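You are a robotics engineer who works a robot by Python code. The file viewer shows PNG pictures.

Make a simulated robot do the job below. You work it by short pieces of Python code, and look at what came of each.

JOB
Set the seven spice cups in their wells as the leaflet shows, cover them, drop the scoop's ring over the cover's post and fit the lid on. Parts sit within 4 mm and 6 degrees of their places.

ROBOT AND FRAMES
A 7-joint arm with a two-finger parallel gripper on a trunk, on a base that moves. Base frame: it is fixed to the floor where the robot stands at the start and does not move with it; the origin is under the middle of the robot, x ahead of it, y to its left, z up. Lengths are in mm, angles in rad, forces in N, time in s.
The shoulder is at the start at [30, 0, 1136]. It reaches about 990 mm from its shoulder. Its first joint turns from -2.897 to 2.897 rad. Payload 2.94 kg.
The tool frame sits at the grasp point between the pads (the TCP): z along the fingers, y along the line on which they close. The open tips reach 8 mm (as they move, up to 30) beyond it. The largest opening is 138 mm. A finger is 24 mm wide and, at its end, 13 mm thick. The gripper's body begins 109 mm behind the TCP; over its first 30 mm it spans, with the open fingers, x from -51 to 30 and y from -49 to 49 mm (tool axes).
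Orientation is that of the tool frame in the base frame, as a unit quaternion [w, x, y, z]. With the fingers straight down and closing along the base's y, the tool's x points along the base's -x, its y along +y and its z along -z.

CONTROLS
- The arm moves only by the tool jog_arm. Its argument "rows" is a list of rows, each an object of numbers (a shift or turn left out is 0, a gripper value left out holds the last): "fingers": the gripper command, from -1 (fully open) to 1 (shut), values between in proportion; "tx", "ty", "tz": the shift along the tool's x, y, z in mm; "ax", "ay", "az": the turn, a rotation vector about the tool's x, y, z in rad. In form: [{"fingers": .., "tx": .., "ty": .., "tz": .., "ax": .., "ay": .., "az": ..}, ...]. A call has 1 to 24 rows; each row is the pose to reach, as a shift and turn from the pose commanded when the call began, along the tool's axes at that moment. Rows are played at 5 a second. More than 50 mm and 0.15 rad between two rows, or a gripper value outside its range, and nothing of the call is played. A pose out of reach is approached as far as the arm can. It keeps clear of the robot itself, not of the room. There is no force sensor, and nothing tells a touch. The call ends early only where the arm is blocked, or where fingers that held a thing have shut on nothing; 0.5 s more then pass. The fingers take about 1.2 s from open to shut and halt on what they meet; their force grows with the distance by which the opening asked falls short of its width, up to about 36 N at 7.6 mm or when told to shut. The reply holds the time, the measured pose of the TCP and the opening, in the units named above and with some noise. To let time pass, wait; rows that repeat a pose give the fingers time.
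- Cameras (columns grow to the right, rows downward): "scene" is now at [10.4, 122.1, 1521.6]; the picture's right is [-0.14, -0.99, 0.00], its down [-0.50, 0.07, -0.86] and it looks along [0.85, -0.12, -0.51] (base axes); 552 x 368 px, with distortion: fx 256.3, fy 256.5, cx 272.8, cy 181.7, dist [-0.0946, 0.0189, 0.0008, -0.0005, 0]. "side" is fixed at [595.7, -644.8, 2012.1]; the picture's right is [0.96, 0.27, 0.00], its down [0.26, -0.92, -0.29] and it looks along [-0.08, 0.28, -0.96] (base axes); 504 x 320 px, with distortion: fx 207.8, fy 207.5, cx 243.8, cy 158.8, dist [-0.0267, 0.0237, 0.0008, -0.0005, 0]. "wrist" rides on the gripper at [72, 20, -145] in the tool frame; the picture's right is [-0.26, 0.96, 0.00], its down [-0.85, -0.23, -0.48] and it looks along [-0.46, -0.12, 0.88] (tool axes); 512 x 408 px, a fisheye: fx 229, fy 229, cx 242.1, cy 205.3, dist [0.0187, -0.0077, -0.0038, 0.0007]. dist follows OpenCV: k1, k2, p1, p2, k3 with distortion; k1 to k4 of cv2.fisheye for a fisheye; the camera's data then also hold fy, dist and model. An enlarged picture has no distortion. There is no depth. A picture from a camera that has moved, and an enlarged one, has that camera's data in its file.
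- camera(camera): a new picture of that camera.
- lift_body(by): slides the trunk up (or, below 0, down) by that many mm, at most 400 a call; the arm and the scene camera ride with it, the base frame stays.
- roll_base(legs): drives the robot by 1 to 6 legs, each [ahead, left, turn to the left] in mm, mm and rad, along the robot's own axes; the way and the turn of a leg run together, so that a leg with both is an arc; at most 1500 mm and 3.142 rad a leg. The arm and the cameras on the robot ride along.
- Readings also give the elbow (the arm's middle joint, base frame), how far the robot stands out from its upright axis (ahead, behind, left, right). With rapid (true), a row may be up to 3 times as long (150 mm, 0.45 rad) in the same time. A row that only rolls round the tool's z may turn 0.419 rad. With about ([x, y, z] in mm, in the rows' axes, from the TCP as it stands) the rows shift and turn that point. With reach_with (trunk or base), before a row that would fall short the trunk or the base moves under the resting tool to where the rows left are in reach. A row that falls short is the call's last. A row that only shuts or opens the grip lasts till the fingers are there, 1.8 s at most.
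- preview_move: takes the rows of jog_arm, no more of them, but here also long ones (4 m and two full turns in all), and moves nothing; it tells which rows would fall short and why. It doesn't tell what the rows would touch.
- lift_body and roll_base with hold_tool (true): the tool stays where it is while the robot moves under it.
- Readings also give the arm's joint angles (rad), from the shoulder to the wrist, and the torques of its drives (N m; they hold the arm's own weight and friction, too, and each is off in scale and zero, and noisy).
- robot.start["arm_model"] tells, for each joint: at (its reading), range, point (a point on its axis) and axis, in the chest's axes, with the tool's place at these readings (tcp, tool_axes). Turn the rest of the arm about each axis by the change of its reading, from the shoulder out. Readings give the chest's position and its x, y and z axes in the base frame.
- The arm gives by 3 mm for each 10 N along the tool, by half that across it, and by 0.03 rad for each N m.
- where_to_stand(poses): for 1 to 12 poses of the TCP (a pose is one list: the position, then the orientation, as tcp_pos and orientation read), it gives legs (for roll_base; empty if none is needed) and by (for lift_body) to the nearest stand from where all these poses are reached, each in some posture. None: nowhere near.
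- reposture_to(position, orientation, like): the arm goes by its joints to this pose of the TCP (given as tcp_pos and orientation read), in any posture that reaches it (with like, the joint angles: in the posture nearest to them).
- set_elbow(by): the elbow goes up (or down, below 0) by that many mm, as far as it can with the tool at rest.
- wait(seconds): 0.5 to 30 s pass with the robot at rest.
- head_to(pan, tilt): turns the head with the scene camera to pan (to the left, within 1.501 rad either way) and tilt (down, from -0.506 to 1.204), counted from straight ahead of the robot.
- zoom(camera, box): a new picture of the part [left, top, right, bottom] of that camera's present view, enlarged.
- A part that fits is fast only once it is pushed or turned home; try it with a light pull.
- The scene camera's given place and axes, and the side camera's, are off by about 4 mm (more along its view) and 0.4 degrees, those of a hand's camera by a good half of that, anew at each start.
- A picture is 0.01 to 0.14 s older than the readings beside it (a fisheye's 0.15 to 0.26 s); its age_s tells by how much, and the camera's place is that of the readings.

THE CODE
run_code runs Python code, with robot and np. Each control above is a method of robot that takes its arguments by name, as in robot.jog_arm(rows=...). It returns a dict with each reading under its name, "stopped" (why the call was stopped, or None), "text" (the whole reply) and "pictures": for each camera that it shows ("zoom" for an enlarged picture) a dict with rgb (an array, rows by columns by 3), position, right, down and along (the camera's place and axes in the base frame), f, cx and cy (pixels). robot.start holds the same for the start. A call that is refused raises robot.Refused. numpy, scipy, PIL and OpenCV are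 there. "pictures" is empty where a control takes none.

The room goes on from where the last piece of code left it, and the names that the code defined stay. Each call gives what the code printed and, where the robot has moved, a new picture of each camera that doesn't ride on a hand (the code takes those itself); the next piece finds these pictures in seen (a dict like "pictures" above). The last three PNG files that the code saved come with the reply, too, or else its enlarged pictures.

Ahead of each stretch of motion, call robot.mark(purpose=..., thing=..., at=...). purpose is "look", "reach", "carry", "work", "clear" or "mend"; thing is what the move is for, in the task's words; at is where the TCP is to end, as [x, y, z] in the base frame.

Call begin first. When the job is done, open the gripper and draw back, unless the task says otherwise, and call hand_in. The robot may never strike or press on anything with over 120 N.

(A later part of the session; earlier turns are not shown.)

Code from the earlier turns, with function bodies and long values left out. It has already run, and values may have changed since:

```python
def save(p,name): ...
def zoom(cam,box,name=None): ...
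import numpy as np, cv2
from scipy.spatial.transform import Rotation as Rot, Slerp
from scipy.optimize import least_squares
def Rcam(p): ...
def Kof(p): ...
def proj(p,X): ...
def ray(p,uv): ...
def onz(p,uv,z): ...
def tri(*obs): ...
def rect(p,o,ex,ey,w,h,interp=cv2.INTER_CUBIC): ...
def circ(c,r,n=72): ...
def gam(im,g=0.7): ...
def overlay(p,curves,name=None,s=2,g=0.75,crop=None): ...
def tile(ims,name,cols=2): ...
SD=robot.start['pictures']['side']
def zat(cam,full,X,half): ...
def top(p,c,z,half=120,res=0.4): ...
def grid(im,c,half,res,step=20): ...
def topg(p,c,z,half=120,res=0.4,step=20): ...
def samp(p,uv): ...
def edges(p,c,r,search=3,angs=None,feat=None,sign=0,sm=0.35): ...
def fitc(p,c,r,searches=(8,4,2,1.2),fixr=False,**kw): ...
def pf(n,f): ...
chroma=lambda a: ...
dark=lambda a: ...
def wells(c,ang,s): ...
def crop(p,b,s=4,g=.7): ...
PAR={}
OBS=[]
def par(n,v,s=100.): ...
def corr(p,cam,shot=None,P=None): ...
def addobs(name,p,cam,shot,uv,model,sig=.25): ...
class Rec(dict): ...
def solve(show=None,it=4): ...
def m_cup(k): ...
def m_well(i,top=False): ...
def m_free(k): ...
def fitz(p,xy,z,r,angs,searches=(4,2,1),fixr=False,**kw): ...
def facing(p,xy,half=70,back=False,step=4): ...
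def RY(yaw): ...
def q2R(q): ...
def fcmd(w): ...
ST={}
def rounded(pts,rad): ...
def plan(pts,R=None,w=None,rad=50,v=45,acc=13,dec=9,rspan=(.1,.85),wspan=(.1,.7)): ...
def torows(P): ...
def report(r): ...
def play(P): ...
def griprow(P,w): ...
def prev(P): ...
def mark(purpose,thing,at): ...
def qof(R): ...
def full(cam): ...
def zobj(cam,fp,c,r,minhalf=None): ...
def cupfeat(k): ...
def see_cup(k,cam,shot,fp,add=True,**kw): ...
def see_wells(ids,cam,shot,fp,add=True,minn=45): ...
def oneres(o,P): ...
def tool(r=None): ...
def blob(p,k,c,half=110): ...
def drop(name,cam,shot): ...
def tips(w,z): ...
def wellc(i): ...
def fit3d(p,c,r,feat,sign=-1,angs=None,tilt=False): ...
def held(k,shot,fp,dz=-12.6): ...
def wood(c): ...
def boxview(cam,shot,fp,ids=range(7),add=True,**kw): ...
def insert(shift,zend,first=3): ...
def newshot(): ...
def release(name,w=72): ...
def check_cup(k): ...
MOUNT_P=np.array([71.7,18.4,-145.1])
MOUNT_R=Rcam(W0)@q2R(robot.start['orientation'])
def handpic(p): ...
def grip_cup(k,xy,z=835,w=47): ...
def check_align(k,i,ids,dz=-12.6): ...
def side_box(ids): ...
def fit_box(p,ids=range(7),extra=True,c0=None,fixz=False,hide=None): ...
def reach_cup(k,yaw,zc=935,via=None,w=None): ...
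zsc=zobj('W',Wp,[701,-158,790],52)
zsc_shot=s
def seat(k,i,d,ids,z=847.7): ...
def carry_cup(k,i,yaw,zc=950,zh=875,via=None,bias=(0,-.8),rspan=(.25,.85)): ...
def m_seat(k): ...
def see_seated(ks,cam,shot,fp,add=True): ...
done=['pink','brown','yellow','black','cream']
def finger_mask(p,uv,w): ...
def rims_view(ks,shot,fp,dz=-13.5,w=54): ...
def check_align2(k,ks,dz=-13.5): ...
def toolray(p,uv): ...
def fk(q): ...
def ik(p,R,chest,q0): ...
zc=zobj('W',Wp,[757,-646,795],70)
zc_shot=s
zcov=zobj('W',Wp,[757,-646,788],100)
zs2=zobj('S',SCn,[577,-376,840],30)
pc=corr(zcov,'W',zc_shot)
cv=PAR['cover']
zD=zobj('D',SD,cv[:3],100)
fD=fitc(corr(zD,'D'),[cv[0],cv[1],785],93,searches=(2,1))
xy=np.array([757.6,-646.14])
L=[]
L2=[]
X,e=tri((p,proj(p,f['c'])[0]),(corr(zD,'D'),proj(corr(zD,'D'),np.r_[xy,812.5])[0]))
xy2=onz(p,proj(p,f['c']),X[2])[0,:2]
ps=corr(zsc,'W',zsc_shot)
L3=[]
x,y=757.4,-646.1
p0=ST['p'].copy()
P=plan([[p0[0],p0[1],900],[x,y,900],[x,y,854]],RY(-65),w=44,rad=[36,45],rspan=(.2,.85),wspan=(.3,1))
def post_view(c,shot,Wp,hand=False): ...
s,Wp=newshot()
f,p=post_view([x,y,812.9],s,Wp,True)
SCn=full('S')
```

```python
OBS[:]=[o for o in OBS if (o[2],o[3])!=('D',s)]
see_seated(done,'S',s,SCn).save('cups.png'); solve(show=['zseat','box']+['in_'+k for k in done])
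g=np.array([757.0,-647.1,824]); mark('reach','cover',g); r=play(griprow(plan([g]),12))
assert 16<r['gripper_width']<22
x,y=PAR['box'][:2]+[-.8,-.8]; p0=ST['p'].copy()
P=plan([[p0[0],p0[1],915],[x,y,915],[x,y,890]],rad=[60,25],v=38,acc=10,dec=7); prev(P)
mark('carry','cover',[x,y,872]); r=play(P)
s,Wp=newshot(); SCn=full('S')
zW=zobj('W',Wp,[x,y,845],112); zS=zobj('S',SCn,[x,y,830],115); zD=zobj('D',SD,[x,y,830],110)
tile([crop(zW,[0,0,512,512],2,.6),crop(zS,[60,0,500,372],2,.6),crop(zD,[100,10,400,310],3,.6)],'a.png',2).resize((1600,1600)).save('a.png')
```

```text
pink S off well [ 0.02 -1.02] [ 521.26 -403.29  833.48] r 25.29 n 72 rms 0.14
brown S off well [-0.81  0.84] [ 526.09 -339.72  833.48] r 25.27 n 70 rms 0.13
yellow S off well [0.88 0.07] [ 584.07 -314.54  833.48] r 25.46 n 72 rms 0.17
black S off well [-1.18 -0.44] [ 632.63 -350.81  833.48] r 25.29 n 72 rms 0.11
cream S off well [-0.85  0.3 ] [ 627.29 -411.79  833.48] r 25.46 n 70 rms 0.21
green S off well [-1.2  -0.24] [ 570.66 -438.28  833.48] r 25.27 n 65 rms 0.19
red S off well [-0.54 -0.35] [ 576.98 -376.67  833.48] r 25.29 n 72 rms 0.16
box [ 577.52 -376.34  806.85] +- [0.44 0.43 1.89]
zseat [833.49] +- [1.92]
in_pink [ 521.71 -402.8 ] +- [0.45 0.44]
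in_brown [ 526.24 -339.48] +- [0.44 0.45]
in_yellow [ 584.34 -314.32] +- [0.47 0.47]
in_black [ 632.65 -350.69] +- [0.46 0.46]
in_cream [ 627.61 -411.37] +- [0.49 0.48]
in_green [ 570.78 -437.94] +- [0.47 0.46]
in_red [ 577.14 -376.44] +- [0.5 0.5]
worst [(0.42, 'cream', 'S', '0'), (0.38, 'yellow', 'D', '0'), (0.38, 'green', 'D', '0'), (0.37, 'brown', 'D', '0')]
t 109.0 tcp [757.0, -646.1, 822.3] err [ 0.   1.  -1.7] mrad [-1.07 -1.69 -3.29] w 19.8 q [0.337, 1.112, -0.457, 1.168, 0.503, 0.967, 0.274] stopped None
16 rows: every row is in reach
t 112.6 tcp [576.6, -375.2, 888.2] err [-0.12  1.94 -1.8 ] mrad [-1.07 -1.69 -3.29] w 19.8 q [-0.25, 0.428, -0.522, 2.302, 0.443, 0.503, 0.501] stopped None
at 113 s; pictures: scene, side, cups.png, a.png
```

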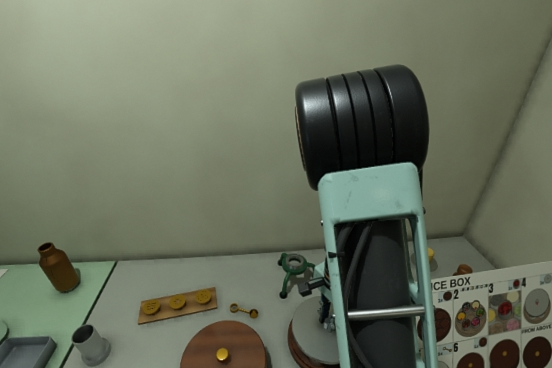

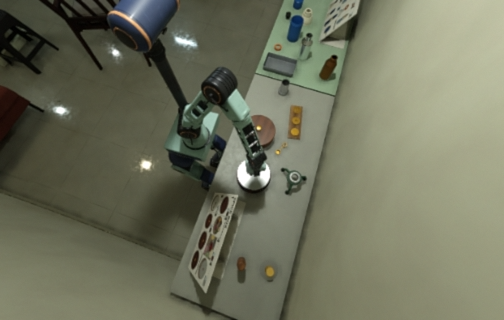

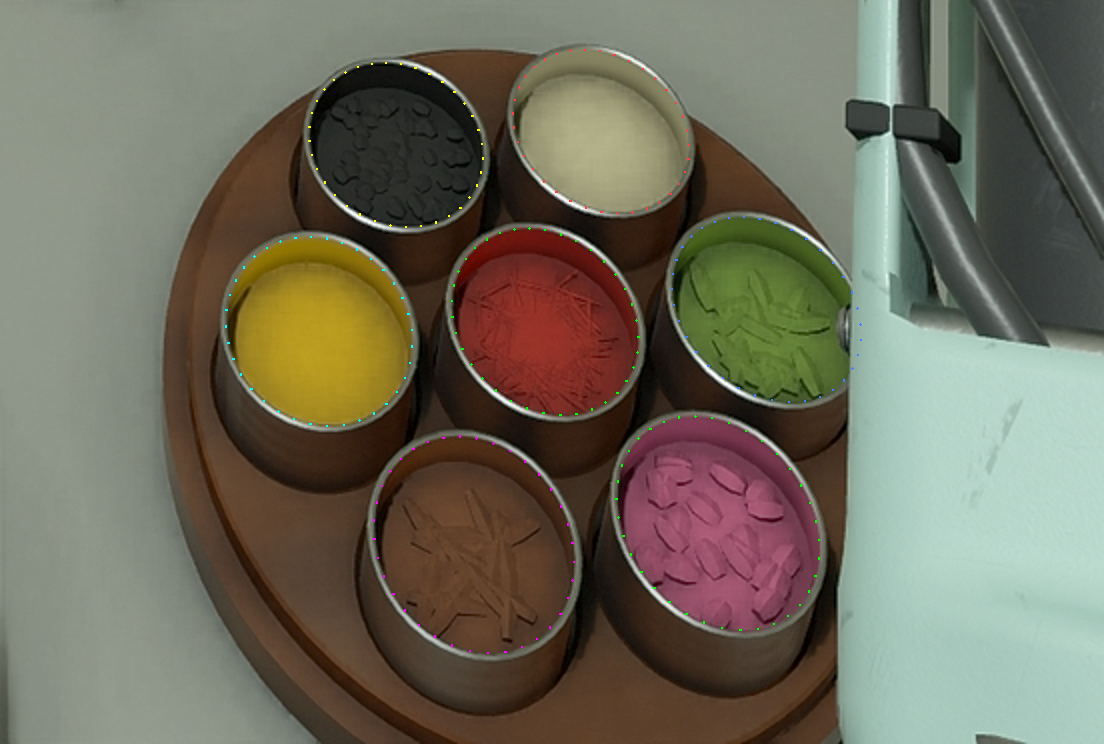

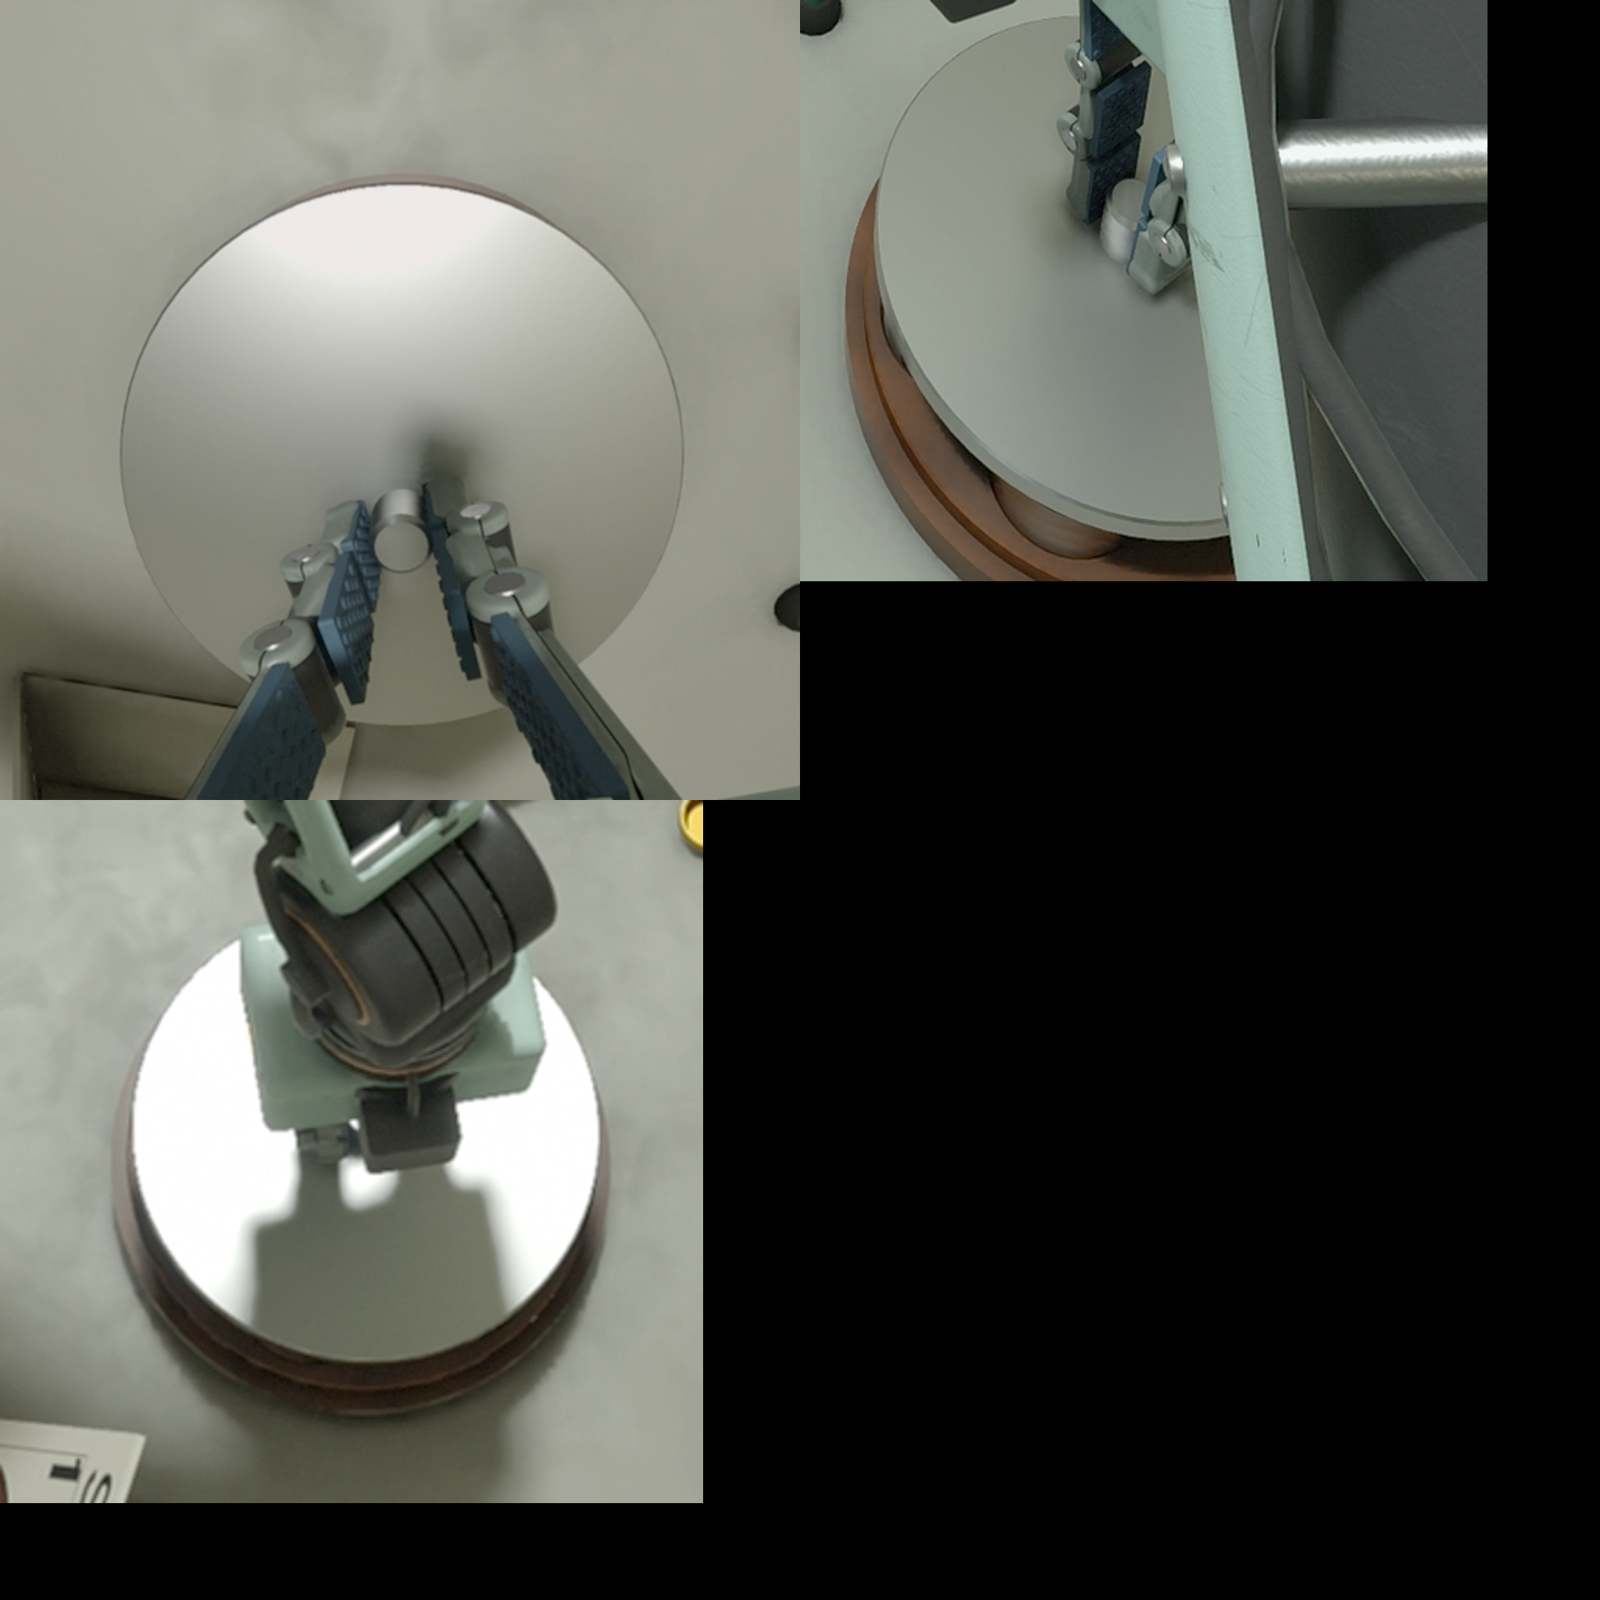

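```python
def box_ref(pS,angs=range(70,170,3)):
    b=PAR['box']; ds=[]
    for dz,r_ in ((.55,97.0),(-8.37,103.95)):
        f=fitc(pS,b+[0,0,dz],r_,searches=(1.5,.8),fixr=True,angs=angs); ds.append(f['c'][:2]-b[:2]); pf('  box ref d=%s'%ds[-1],f)
    return np.mean(ds,0)
def cover_view(z0,s,Wp):
    SCn=full('S'); x,y=PAR['box'][:2]
    zS=zobj('S',SCn,[x,y,830],115); zD=zobj('D',SD,[x,y,830],110); zW=zobj('W',Wp,[x,y,z0],105)
    pS=corr(zS,'S'); pD=corr(zD,'D'); d=box_ref(pS); pS=dict(pS,position=pS['position']-np.r_[d,0])
    fS=fitc(pS,[x,y,z0],93,searches=(2.5,1.2,.7),angs=range(-5,95,3),sm=.3); pf('cover S',fS)
    fD=fitc(pD,[x,y,z0],93,searches=(3,1.5,1),angs=list(range(140,245,3))+list(range(-40,50,3)),feat=dark,sign=1); pf('cover D',fD)
    pS_=fitc(pS,np.r_[fD['c'][:2],z0],93.15,searches=(2.5,1.2,.7),fixr=True,angs=range(-5,95,3),sm=.3); pf('cover S fixr',pS_)
    X,e=tri((pS,proj(pS,pS_['c'])[0]),(pD,proj(pD,fD['c'])[0])); print('cover centre',X,e,'off box',X[:2]-PAR['box'][:2])
    pW=corr(handpic(zW),'W'); fW=fit3d(pW,np.r_[ST['p'][:2],z0],93.15,None,sign=0); print('W rel hand',fW['ct']-ST['p'],'tilt',fW['tilt'],fW['n'],fW['rms'])
    tile([overlay(pS,[circ(X,93.15)],s=2,crop=[60,0,400,372]),overlay(pD,[circ(X,93.15)],s=3,crop=[130,30,380,290])],'a.png')
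    return X
X=cover_view(853.5,s,Wp)
ringc=np.array([PAR['in_'+k] for k in done[:6]]); o=least_squares(lambda v:np.hypot(*(ringc-v[:2]).T)-v[2],[577,-376,62]); print('cups ring centre',o.x,o.fun)
```

```text
box ref d=[ 0.35 -0.21] [ 577.87 -376.55  807.4 ] r 97.00 n 21 rms 0.14
  box ref d=[ 0.23 -0.27] [ 577.75 -376.6   798.48] r 103.95 n 23 rms 0.09
cover S [ 578.47 -374.36  853.5 ] r 91.50 n 32 rms 0.25
cover D [ 576.87 -374.9   853.5 ] r 92.93 n 63 rms 0.14
cover S fixr [ 576.84 -374.91  853.5 ] r 93.15 n 28 rms 0.10
cover centre [ 576.86 -374.9   853.48] [0.015869295147813232, 0.01586929514781118] off box [-0.65  1.43]
W rel hand [ -0.55  -0.32 -33.89] tilt [ 0.26 -0.51] 64 0.24729967955034637
cups ring centre [ 576.69 -375.93   61.87] [-0.68  0.36  0.21 -0.48  0.17  0.42]
at 113 s; pictures: a.png
```

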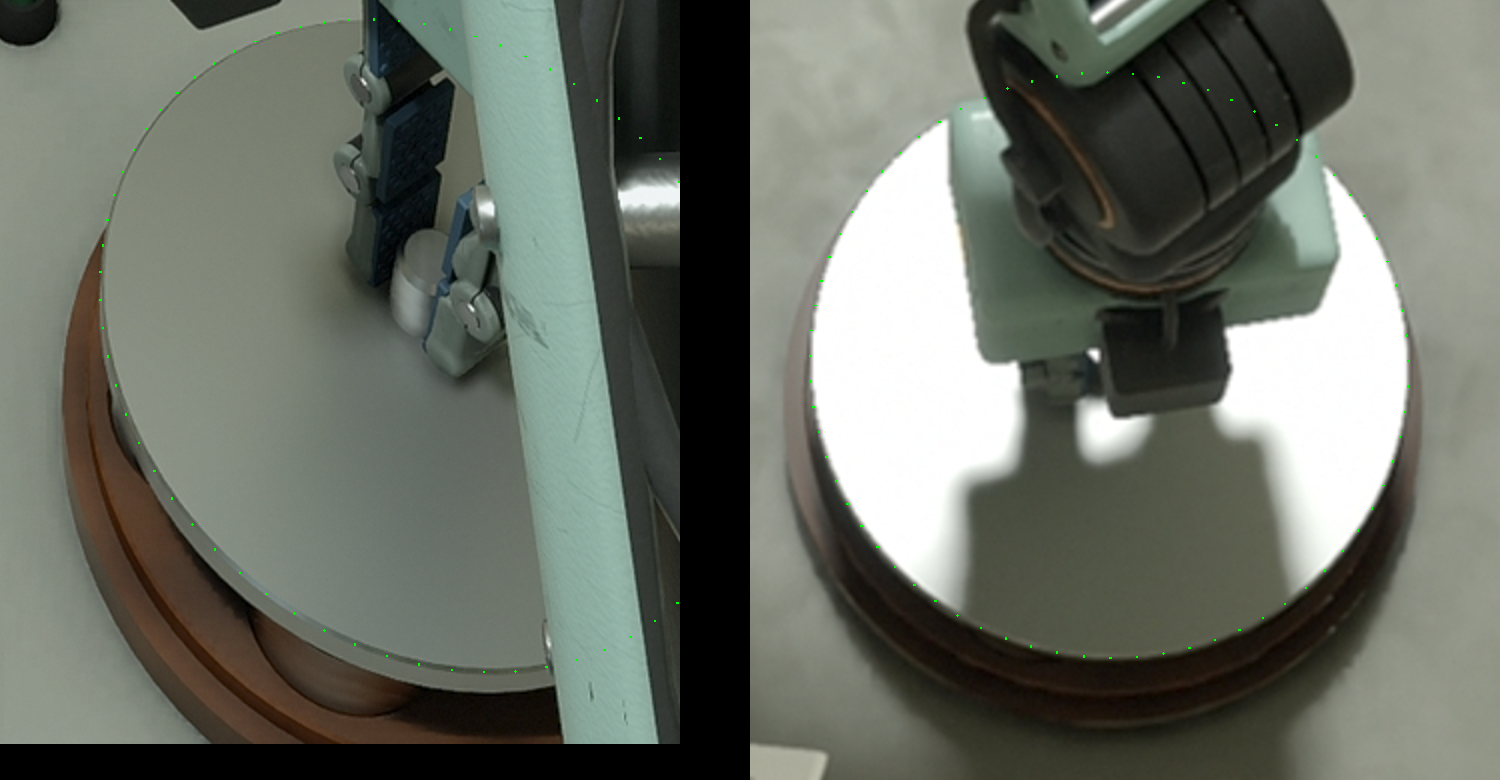

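```python
tq0=np.array(ST['last']['joint torques'])
r=play(insert([.2,-1.2],873.0,first=2)); print('torque change',np.array(r['joint torques'])-tq0)
s,Wp=newshot(); X=cover_view(837,s,Wp)
```

```text
t 114.4 tcp [578.4, -377.9, 870.3] err [ 1.48  0.44 -2.7 ] mrad [ 1.69 -1.07 -1.6 ] w 19.8 q [-0.204, 0.475, -0.476, 2.297, 0.489, 0.463, 0.456] stopped None
torque change [-0.15 -1.21 -0.49 -0.1  -0.1   0.1   0.04]
  box ref d=[ 0.44 -0.13] [ 577.96 -376.46  807.4 ] r 97.00 n 24 rms 0.15
  box ref d=[ 0.29 -0.22] [ 577.81 -376.56  798.48] r 103.95 n 23 rms 0.09
cover S [ 577.57 -376.68  837.  ] r 93.74 n 31 rms 0.18
cover D [ 578.79 -376.74  837.  ] r 92.94 n 64 rms 0.20
cover S fixr [ 578.12 -376.37  837.  ] r 93.15 n 29 rms 0.13
cover centre [ 578.7  -376.59  836.04] [0.10152341951368896, 0.10152341951383069] off box [ 1.19 -0.26]
W rel hand [ -0.52  -0.17 -34.  ] tilt [ 0.3  -0.47] 64 0.23980033455740885
at 114 s; pictures: scene, side, a.png
```

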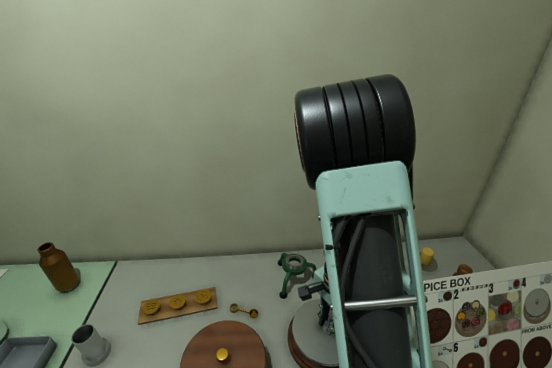

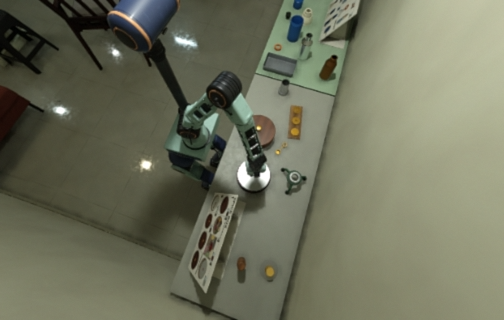

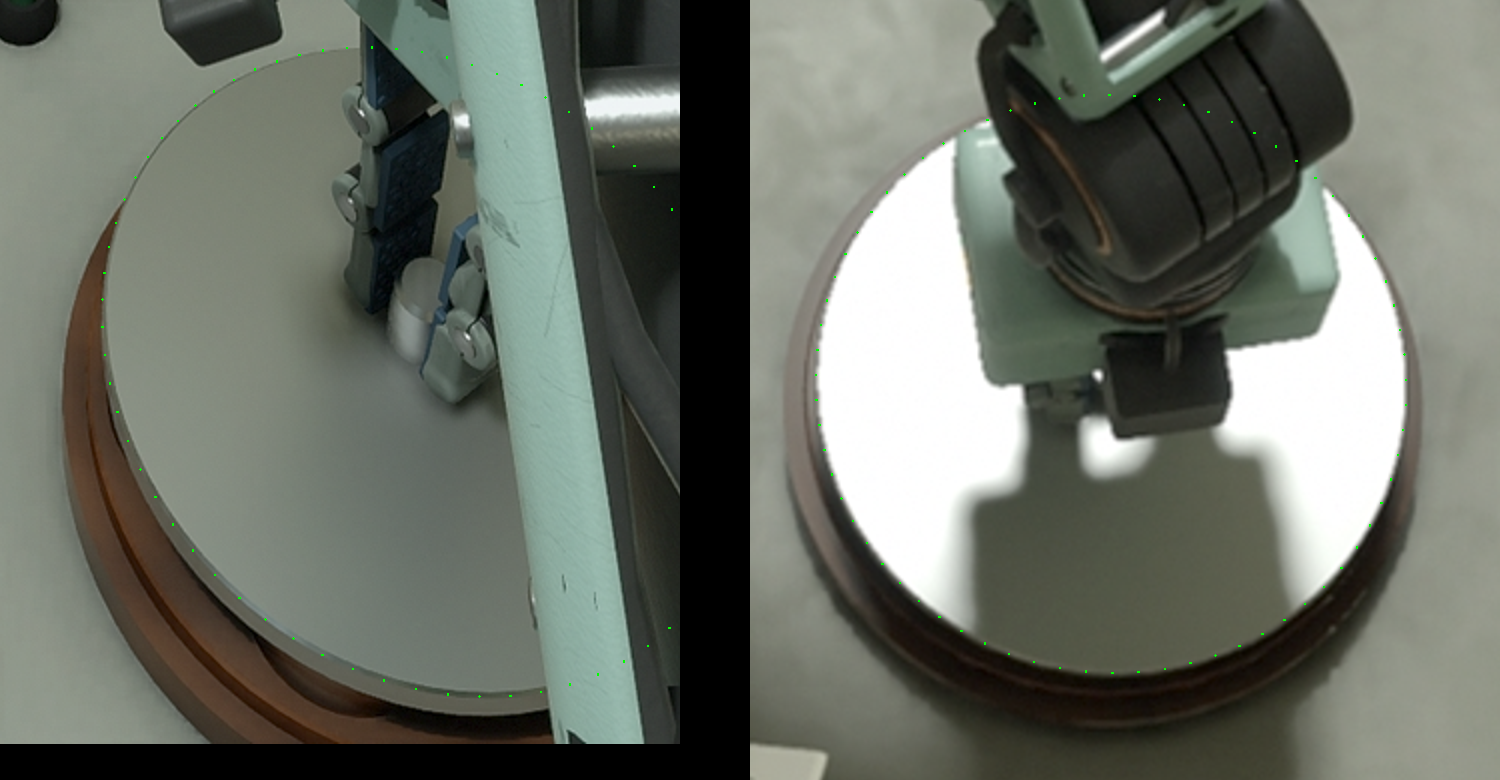

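```python
gold=lambda a:(a[...,0]-a[...,2])/(a[...,0]+10)
def scoop_side(rc,bc):
    z=zobj('D',SD,(np.array(rc)+bc)/2,60); p=corr(z,'D')
    fr=fitc(p,rc,13.7,searches=(2.5,1.2),fixr=True,feat=gold,sign=-1,angs=range(-20,160,4)); fb=fitc(p,bc,14,searches=(2.5,1.2),fixr=True,feat=gold,sign=-1,angs=range(-20,160,4)); pf('ring D',fr); pf('bowl D',fb)
    return overlay(p,[circ(fr['c'],13.7,24),circ(fb['c'],14,24)],s=4,crop=[190,100,320,220])
rc=np.array([715.5,-128.3,790.6]); bc=np.array([686.0,-187.4,790.4]); scoop_side(rc,bc)
ST['p']=ST['p']-[0,0,1.8]
release('cover',32)
m=(rc+bc)/2; yaw=np.degrees(np.arctan2(*(bc-rc)[1::-1])); print(m,yaw); p0=ST['p'].copy()
P=plan([[p0[0],p0[1],915],[m[0],m[1],915],[m[0],m[1],836]],RY(yaw),rad=[22,50],rspan=(.18,.85)); prev(P)
mark('reach','scoop',[m[0],m[1],811]); r=play(P)
s,Wp=newshot(); save(Wp,'w.png'); SCn=full('S')
z=zobj('W',Wp,m,52); p=corr(handpic(z),'W')
fr=fitc(p,rc,13.7,searches=(3,1.2,.6),feat=gold,sign=-1); pf('ring W',fr)
fb=fitc(p,bc,14,searches=(3,1.2,.6),feat=gold,sign=-1,angs=facing(p,bc,80,True)); pf('bowl W',fb)
tile([overlay(p,[circ(fr['c'],fr['r'],24),circ(fb['c'],fb['r'],24)],s=1.8,g=.6),crop(zobj('S',SCn,[578,-376,830],115),[60,0,500,372],2,.6)],'a.png')
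```

```text
ring D [ 715.84 -126.81  790.6 ] r 13.70 n 41 rms 0.25
bowl D [ 686.05 -188.83  790.4 ] r 14.00 n 30 rms 0.36
t 114.9 tcp [578.5, -378.0, 870.5] err [ 1.58  0.34 -0.7 ] mrad [-1.07 -1.69 -1.6 ] w 32.2 q [-0.204, 0.475, -0.476, 2.297, 0.49, 0.463, 0.456] stopped None
[ 700.75 -157.85  790.5 ] -116.52625918604318
15 rows: every row is in reach
t 118.2 tcp [703.6, -155.8, 837.3] err [2.85 2.05 1.3 ] mrad [-3.81  2.35 -6.74] w 32.2 q [-0.757, 0.843, -0.606, 1.813, 0.698, 0.716, 1.791] stopped None
ring W [ 712.1  -127.99  790.6 ] r 14.00 n 67 rms 0.15
bowl W [ 682.6  -186.74  790.4 ] r 13.94 n 40 rms 0.03
at 118 s; pictures: scene, side, w.png, a.png
```

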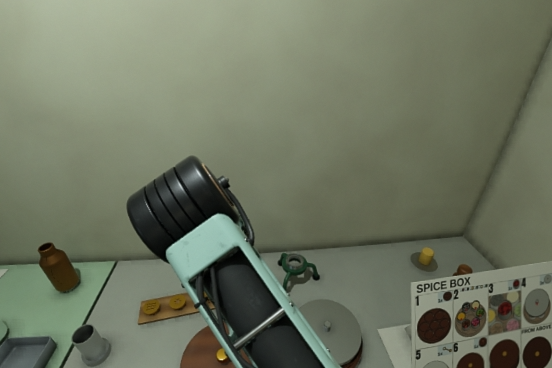

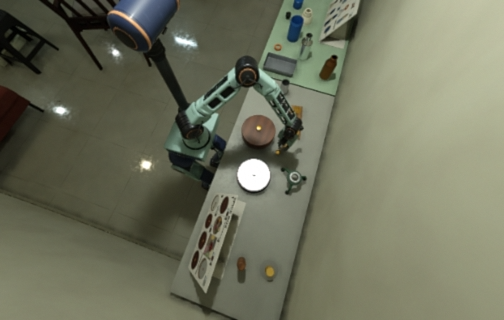

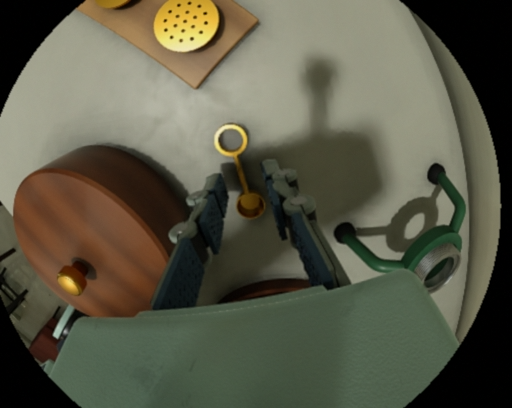

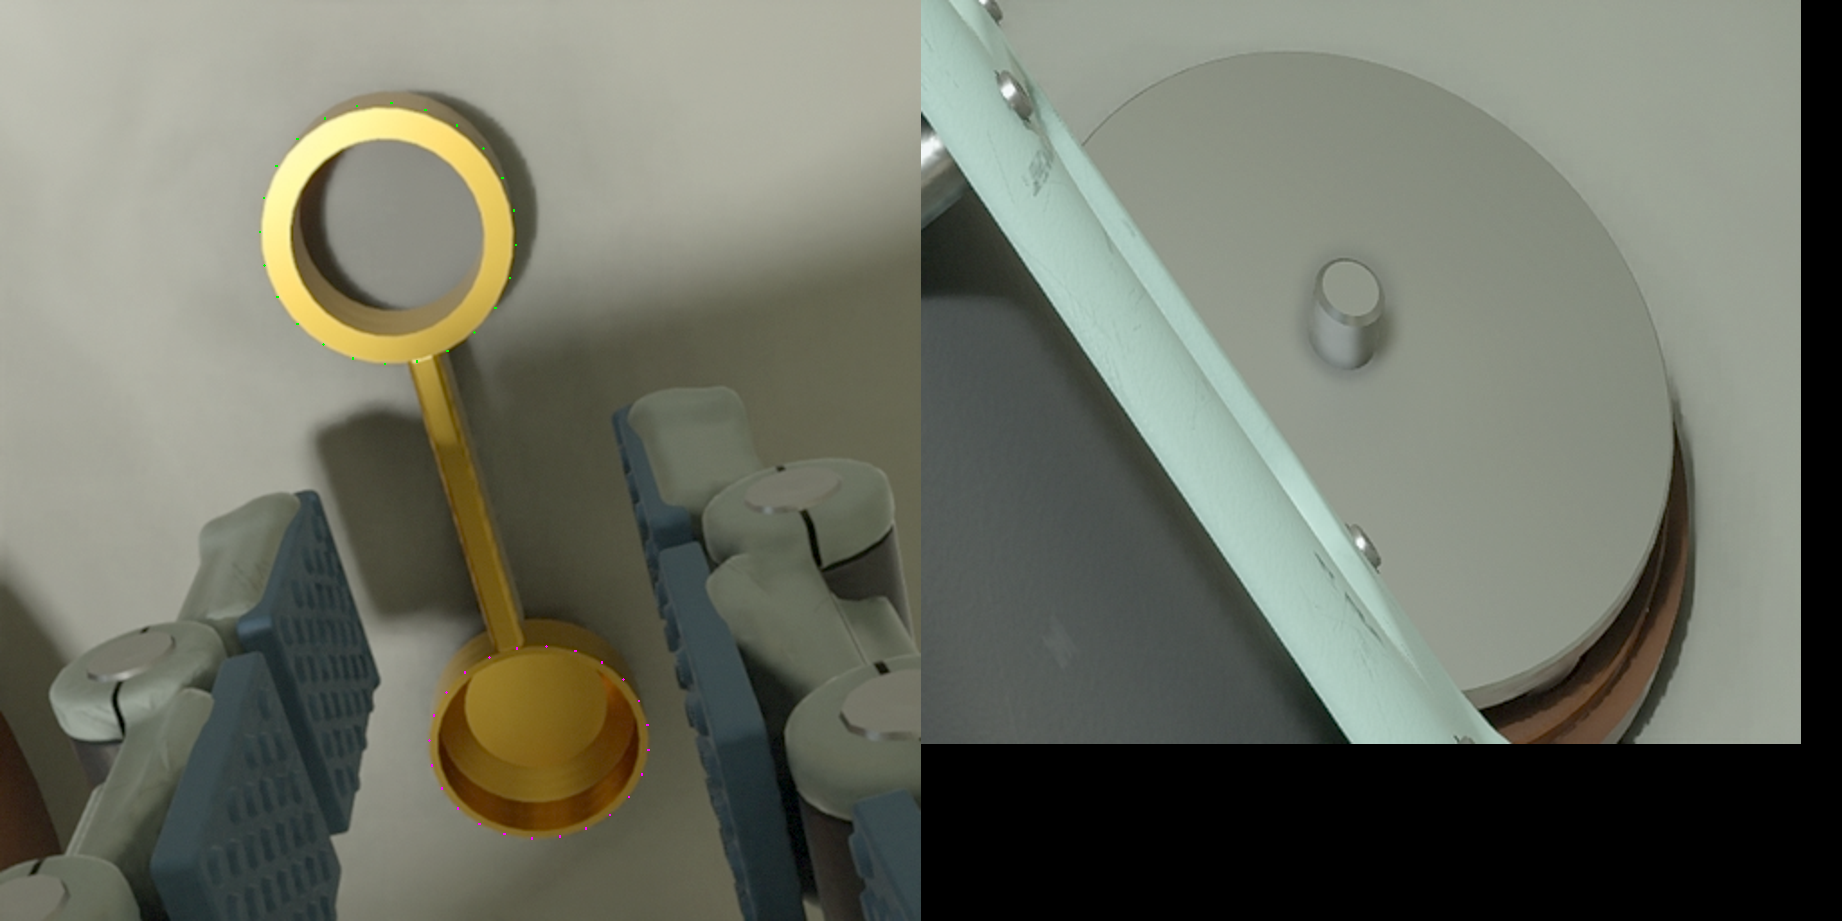

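```python
red=lambda a:a[...,0]-0.5*a[...,2]
fo=fitc(p,fr['c'],13.7,searches=(1.2,.6),feat=red,sign=-1,sm=.2); pf('ring out',fo)
fi=fitc(p,fr['c'],10.7,searches=(1.2,.6),feat=red,sign=1,sm=.2); pf('ring in',fi)
rr=(fo['c']+fi['c'])/2; print('len',np.linalg.norm((fb['c']-rr)[:2]),'dir',np.degrees(np.arctan2(*(fb['c']-rr)[1::-1])),'mid rel hand',(rr+fb['c'])/2-ST['p'])
print('cam rot',Rot.from_matrix(Rcam(Wp).T@MOUNT_R@ST['R'].T).as_rotvec()*1e3,'cam tcp',Wp['position']-(Rcam(Wp).T@MOUNT_R)@MOUNT_P-ST['p'])
zD=zobj('D',SD,[578,-376,836],110); pD=corr(zD,'D')
fD=fitc(pD,[578.7,-376.6,836],93,searches=(2,1),angs=list(range(-50,230,3)),feat=dark,sign=1); pf('cover D',fD)
zS=zobj('S',SCn,[578,-376,850],30); pS=corr(zS,'S')
fP=fitc(pS,[578.7,-376.6,860.2],8,searches=(1.2,.7),fixr=True,feat=dark,sign=1,sm=.25); pf('post S',fP)
pS2=corr(zobj('S',SCn,[578,-376,830],115),'S'); fS=fitc(pS2,[578.7,-376.6,836],93.15,searches=(2,1,.7),fixr=True,angs=range(-120,20,3)); pf('cover S',fS)
tile([overlay(pD,[circ(fD['c'],fD['r'])],s=3,crop=[130,30,380,290]),overlay(pS,[circ(fP['c'],8,24)],s=4,crop=[190,100,370,260]),crop(zobj('D',SD,m,50),[170,70,340,230],4)],'a.png')
```

```text
ring out [ 711.9  -128.03  790.6 ] r 13.71 n 72 rms 0.06
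ring in [ 711.9  -128.04  790.6 ] r 10.60 n 72 rms 0.02
len 65.61025071372045 dir -116.52778993131571 mid rel hand [ -3.5    0.46 -45.5 ]
cam rot [-4.97  4.73 -6.6 ] cam tcp [ 4.61 -0.08  0.21]
cover D [ 578.63 -376.51  836.  ] r 93.07 n 94 rms 0.22
post S [ 578.55 -376.87  860.2 ] r 8.00 n 72 rms 0.04
cover S [ 578.26 -376.75  836.  ] r 93.15 n 45 rms 0.11
at 118 s; pictures: a.png
```

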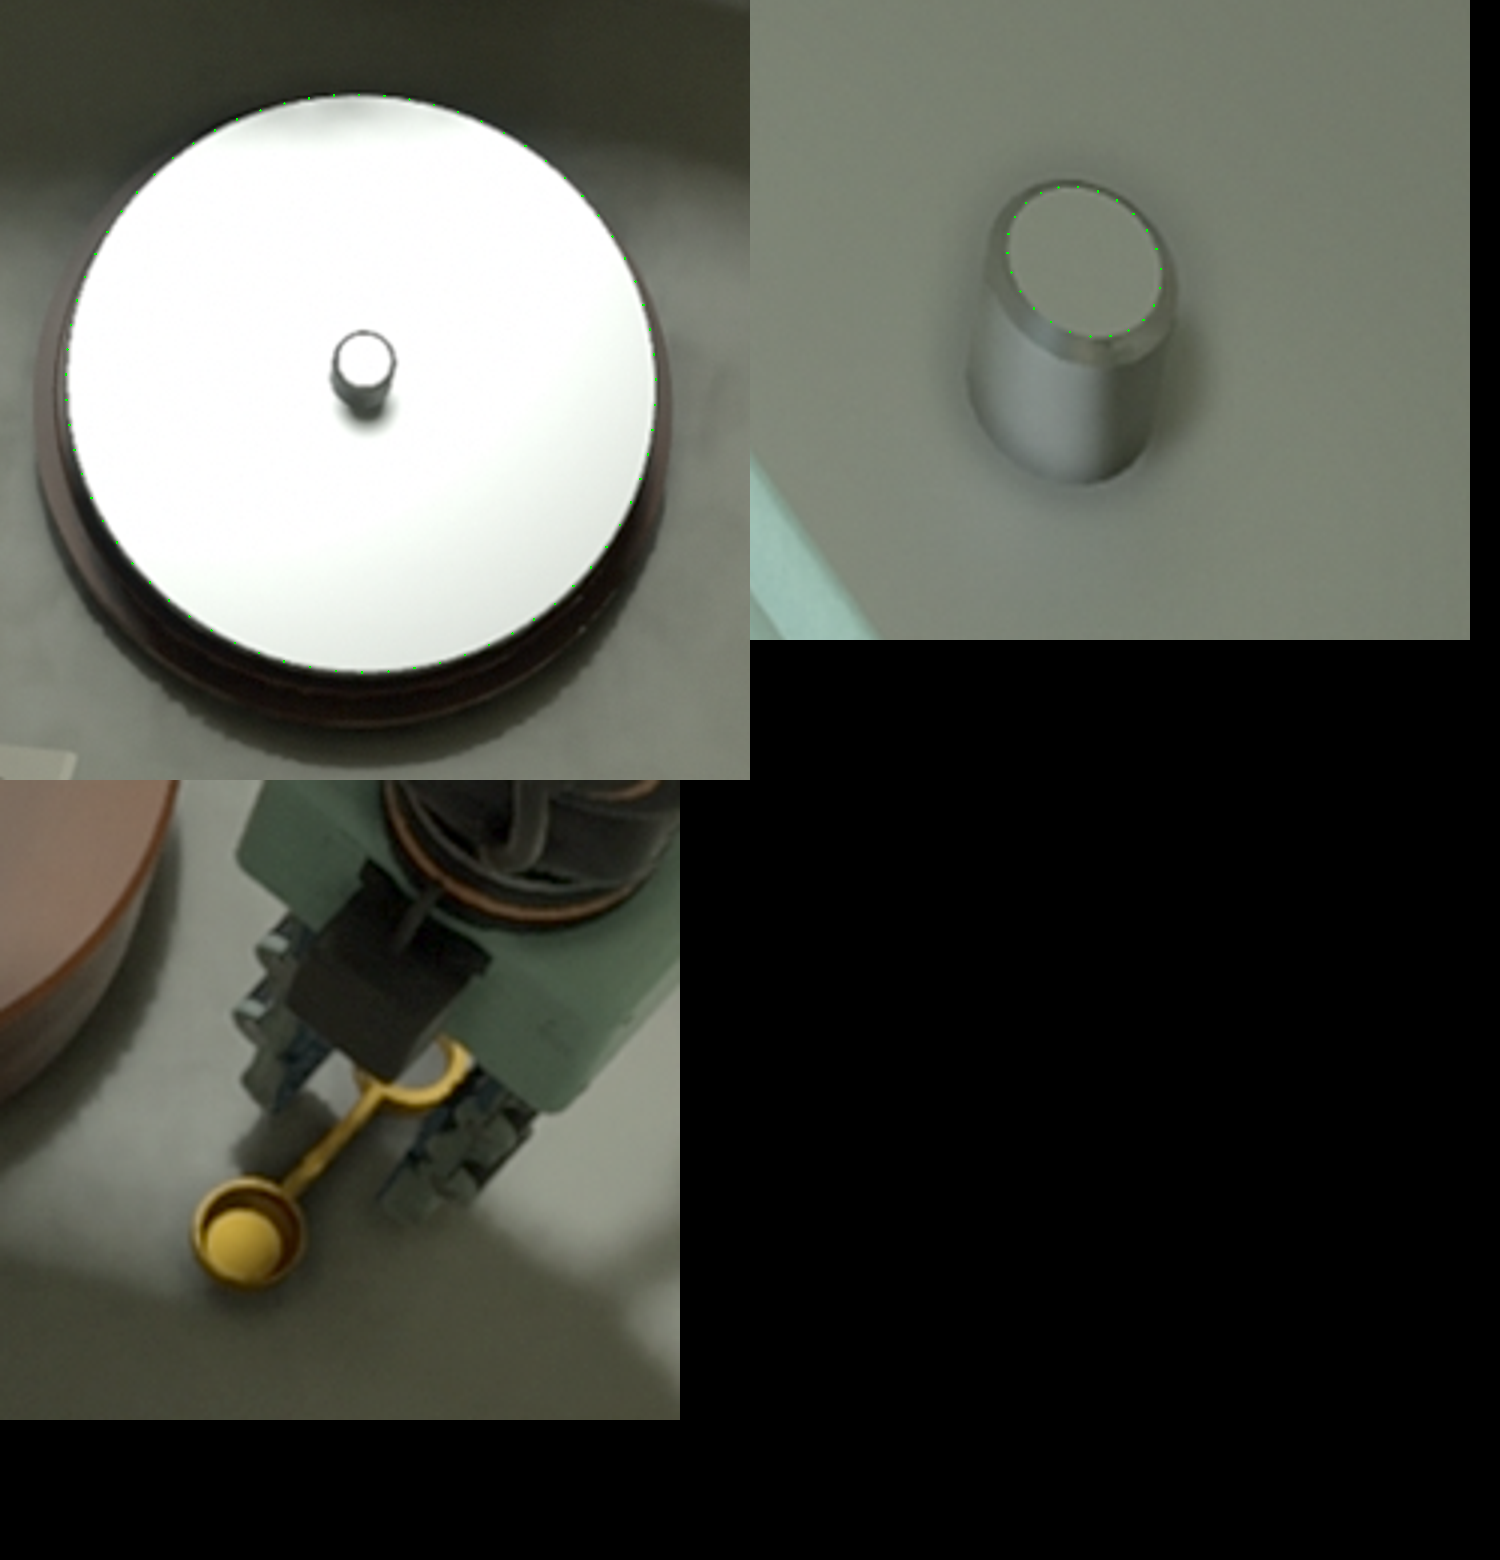

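```python
POST=np.array([578.6,-376.6,860.2])
ST['R']=Rot.from_rotvec([0,0,-.005]).as_matrix()@ST['R']
g=np.r_[ST['p'][:2]+[-3.2,.4],811]; mark('reach','scoop',g)
r=play(griprow(plan([g],RY(-116.53),acc=9,dec=6),0))
def scoop_hand(Wp,dz=-20.5):
    z=zobj('W',Wp,ST['p']+ST['R']@[25,0,-dz],32); p=corr(handpic(z),'W'); c=ST['p']+ST['R']@[33,0,-dz]
    fi=fitc(p,c,10.6,searches=(2.5,1.2,.6),feat=red,sign=1,sm=.2); fo=fit3d(p,fi['c'],13.7,red)
    pf('ring in',fi); print('ring in tool',ST['R'].T@(fo['c3']-ST['p']),'tilt',fo['tilt'],fo['n']); return fo,p
s,Wp=newshot(); fo,p=scoop_hand(Wp)
tile([overlay(p,[circ(fo['c3'],13.7,24)],s=1.6,g=.6),crop(zobj('W',Wp,g-[0,0,20],55),[0,0,512,512],2,.6).resize((820,820))],'a.png')
```

```text
t 120.0 tcp [700.4, -156.0, 810.7] err [ 2.85  1.45 -0.3 ] mrad [-5.51  1.3   4.99] w 4.0 q [-0.735, 0.883, -0.565, 1.819, 0.73, 0.665, 1.758] stopped None
ring in [ 711.67 -127.59  790.5 ] r 10.79 n 72 rms 0.01
ring in tool [33.58 -0.43 18.02] tilt [-0.01 -0.03] 72
at 120 s; pictures: scene, side, a.png
```

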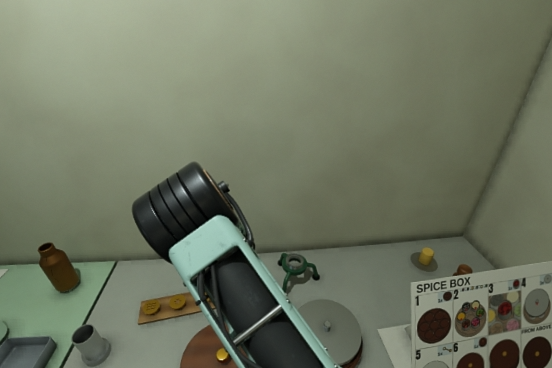

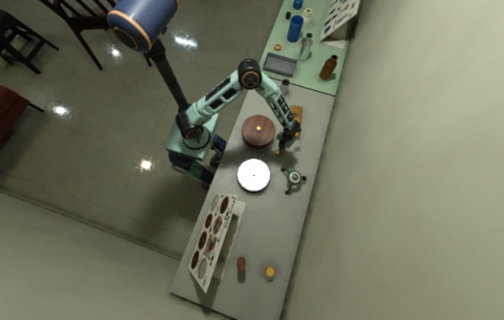

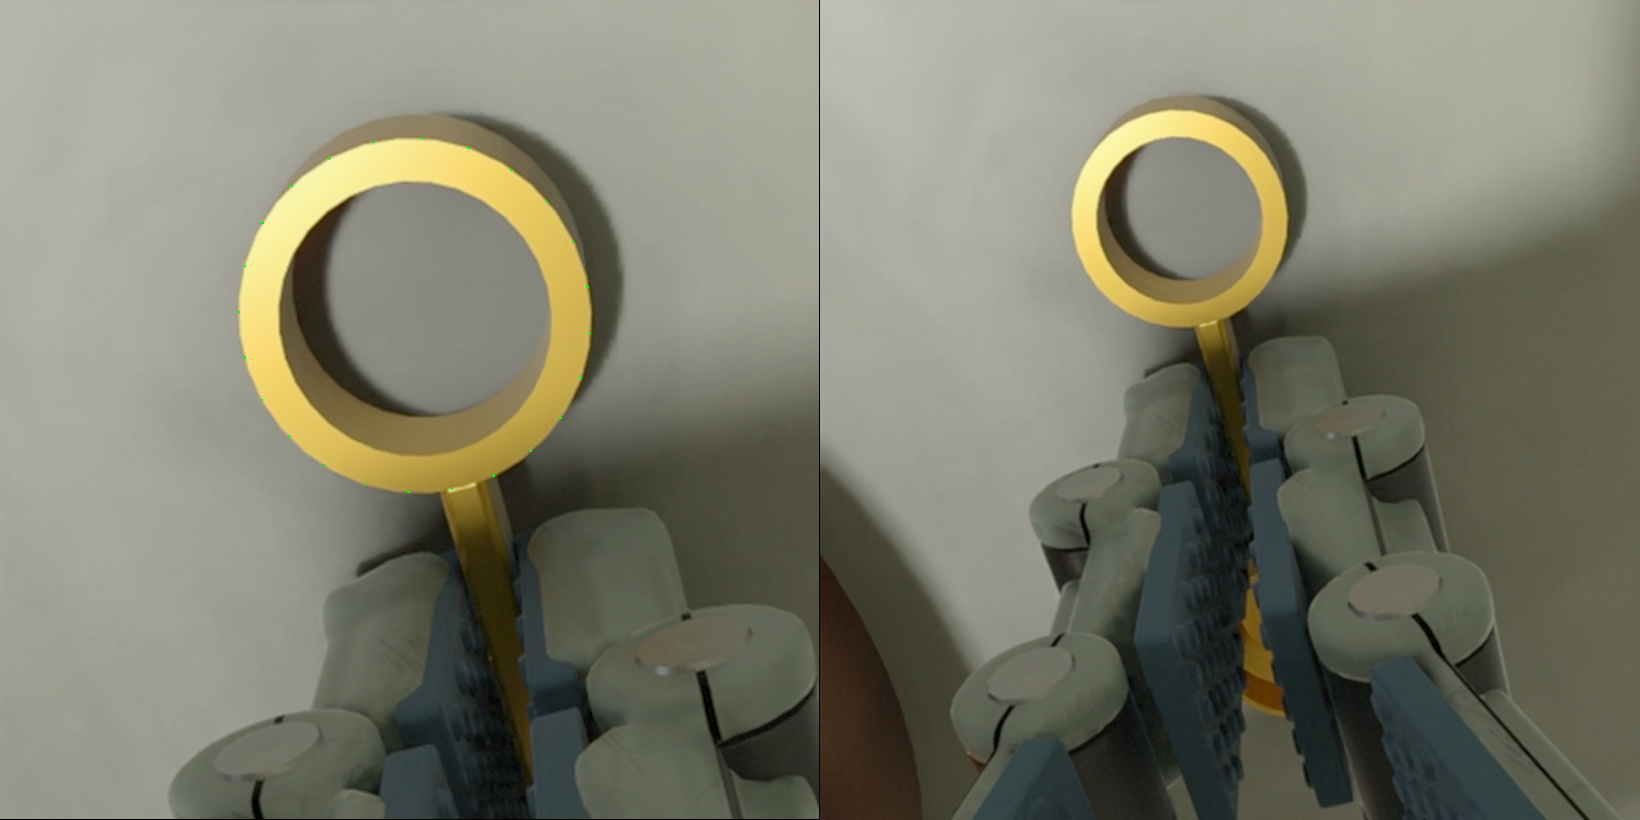

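```python
Rp=RY(-125.3); t=POST-Rp@[33.3,-.5,0]+[-1.8,-.3,0]; p0=ST['p'].copy()
P=plan([[p0[0],p0[1],918],[t[0],t[1],918],[t[0],t[1],897]],Rp,rad=[70,21],v=40,dec=7,rspan=(.2,.8)); prev(P)
mark('carry','scoop',[t[0],t[1],870]); r=play(P)
r=robot.wait(seconds=.5); report(r)
s,Wp=newshot(); SCn=full('S'); fo,p=scoop_hand(Wp,-18.5)
zS=zobj('S',SCn,POST,30); zD=zobj('D',SD,POST,30)
tile([crop(p,[100,40,420,360],3,.7),crop(zS,[150,60,400,300],3,.6),crop(zD,[170,70,340,230],4)],'a.png')
```

```text
14 rows: every row is in reach
t 123.1 tcp [560.8, -402.7, 897.3] err [2.83 1.67 0.3 ] mrad [-0.86 -2.7   1.22] w 4.0 q [-0.4, 0.457, -0.794, 2.325, 0.618, 0.571, 1.297] stopped None
t 123.6 tcp [560.7, -402.7, 897.6] err [2.73 1.67 0.6 ] mrad [-0.86 -2.7   1.22] w 4.0 q [-0.401, 0.457, -0.794, 2.327, 0.618, 0.571, 1.297] stopped None
ring in [ 576.97 -376.81  878.5 ] r 10.67 n 71 rms 0.15
ring in tool [33.5  -0.38 18.39] tilt [-0.06  0.06] 72
at 124 s; pictures: scene, side, a.png
```

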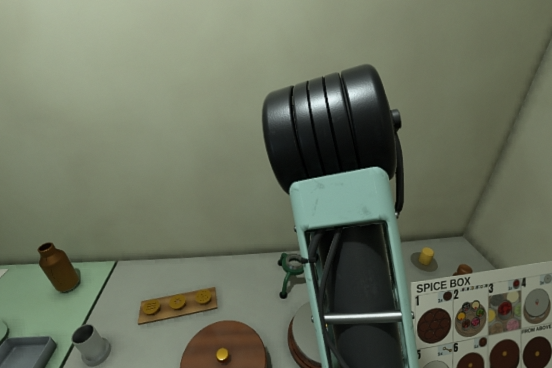

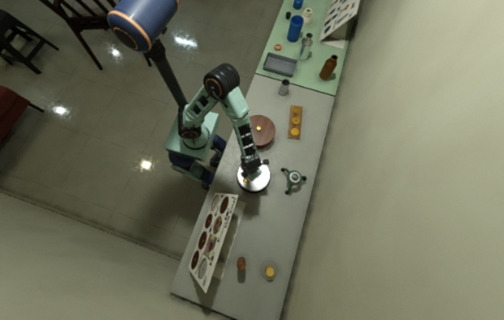

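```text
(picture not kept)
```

```python
zW=zobj('W',Wp,[578.6,-376.6,836],100); pW=corr(handpic(zW),'W'); fW=fit3d(pW,[577,-376.8,836],93.15,None,sign=0); print('cover',fW['c3'],fW['tilt'],fW['n'],fW['rms'])
zt=fW['c3'][2]+24.2
c0=onz(p,[100+467/3,40+449/3],zt)[0]
f1=fitc(p,c0,8,searches=(.8,.5),sm=.15); pf('post top',f1)
f2=fitc(p,f1['c']-[0,0,2],10,searches=(.6,.4),sm=.15,angs=facing(p,c0,100,True)); pf('post shoulder',f2)
for dz in (18.4,19.5):
    f3=fitc(p,onz(p,proj(p,fo['c3']),ST['p'][2]-dz)[0],13.7,searches=(.8,.5),feat=red,sign=-1,sm=.15); pf('ring top',f3)
    f4=fitz(p,f3['c'],f3['c'][2]-12,f3['r']*10.6/13.71,facing(p,c0,70,True),searches=(.6,.4),fixr=True,sm=.15); pf('ring bottom',f4); print('post - ring',f1['c']-f4['c'])
tile([overlay(p,[circ(f['c'],f['r'],24) for f in (f1,f2,f3,f4)],s=3,crop=[100,40,420,360]),overlay(pW,[circ(fW['c3'],93.15)],s=1.7)],'a.png')
```

```text
cover [ 575.36 -377.37  834.33] [0.08 0.9 ] 64 0.2284551858381464
post top [ 575.47 -377.29  858.53] r 8.02 n 69 rms 0.03
post shoulder [ 575.53 -377.28  856.53] r 10.00 n 50 rms 0.03
ring top [ 577.03 -376.8   878.6 ] r 13.69 n 72 rms 0.08
ring bottom [ 577.03 -376.8   868.1 ] r 10.58 n 35 rms 0.04
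post - ring [-1.56 -0.49 -9.57]
ring top [ 576.8  -376.92  877.5 ] r 13.78 n 72 rms 0.08
ring bottom [ 576.8  -376.92  866.95] r 10.65 n 35 rms 0.04
post - ring [-1.32 -0.37 -8.42]
at 124 s; pictures: a.png
```

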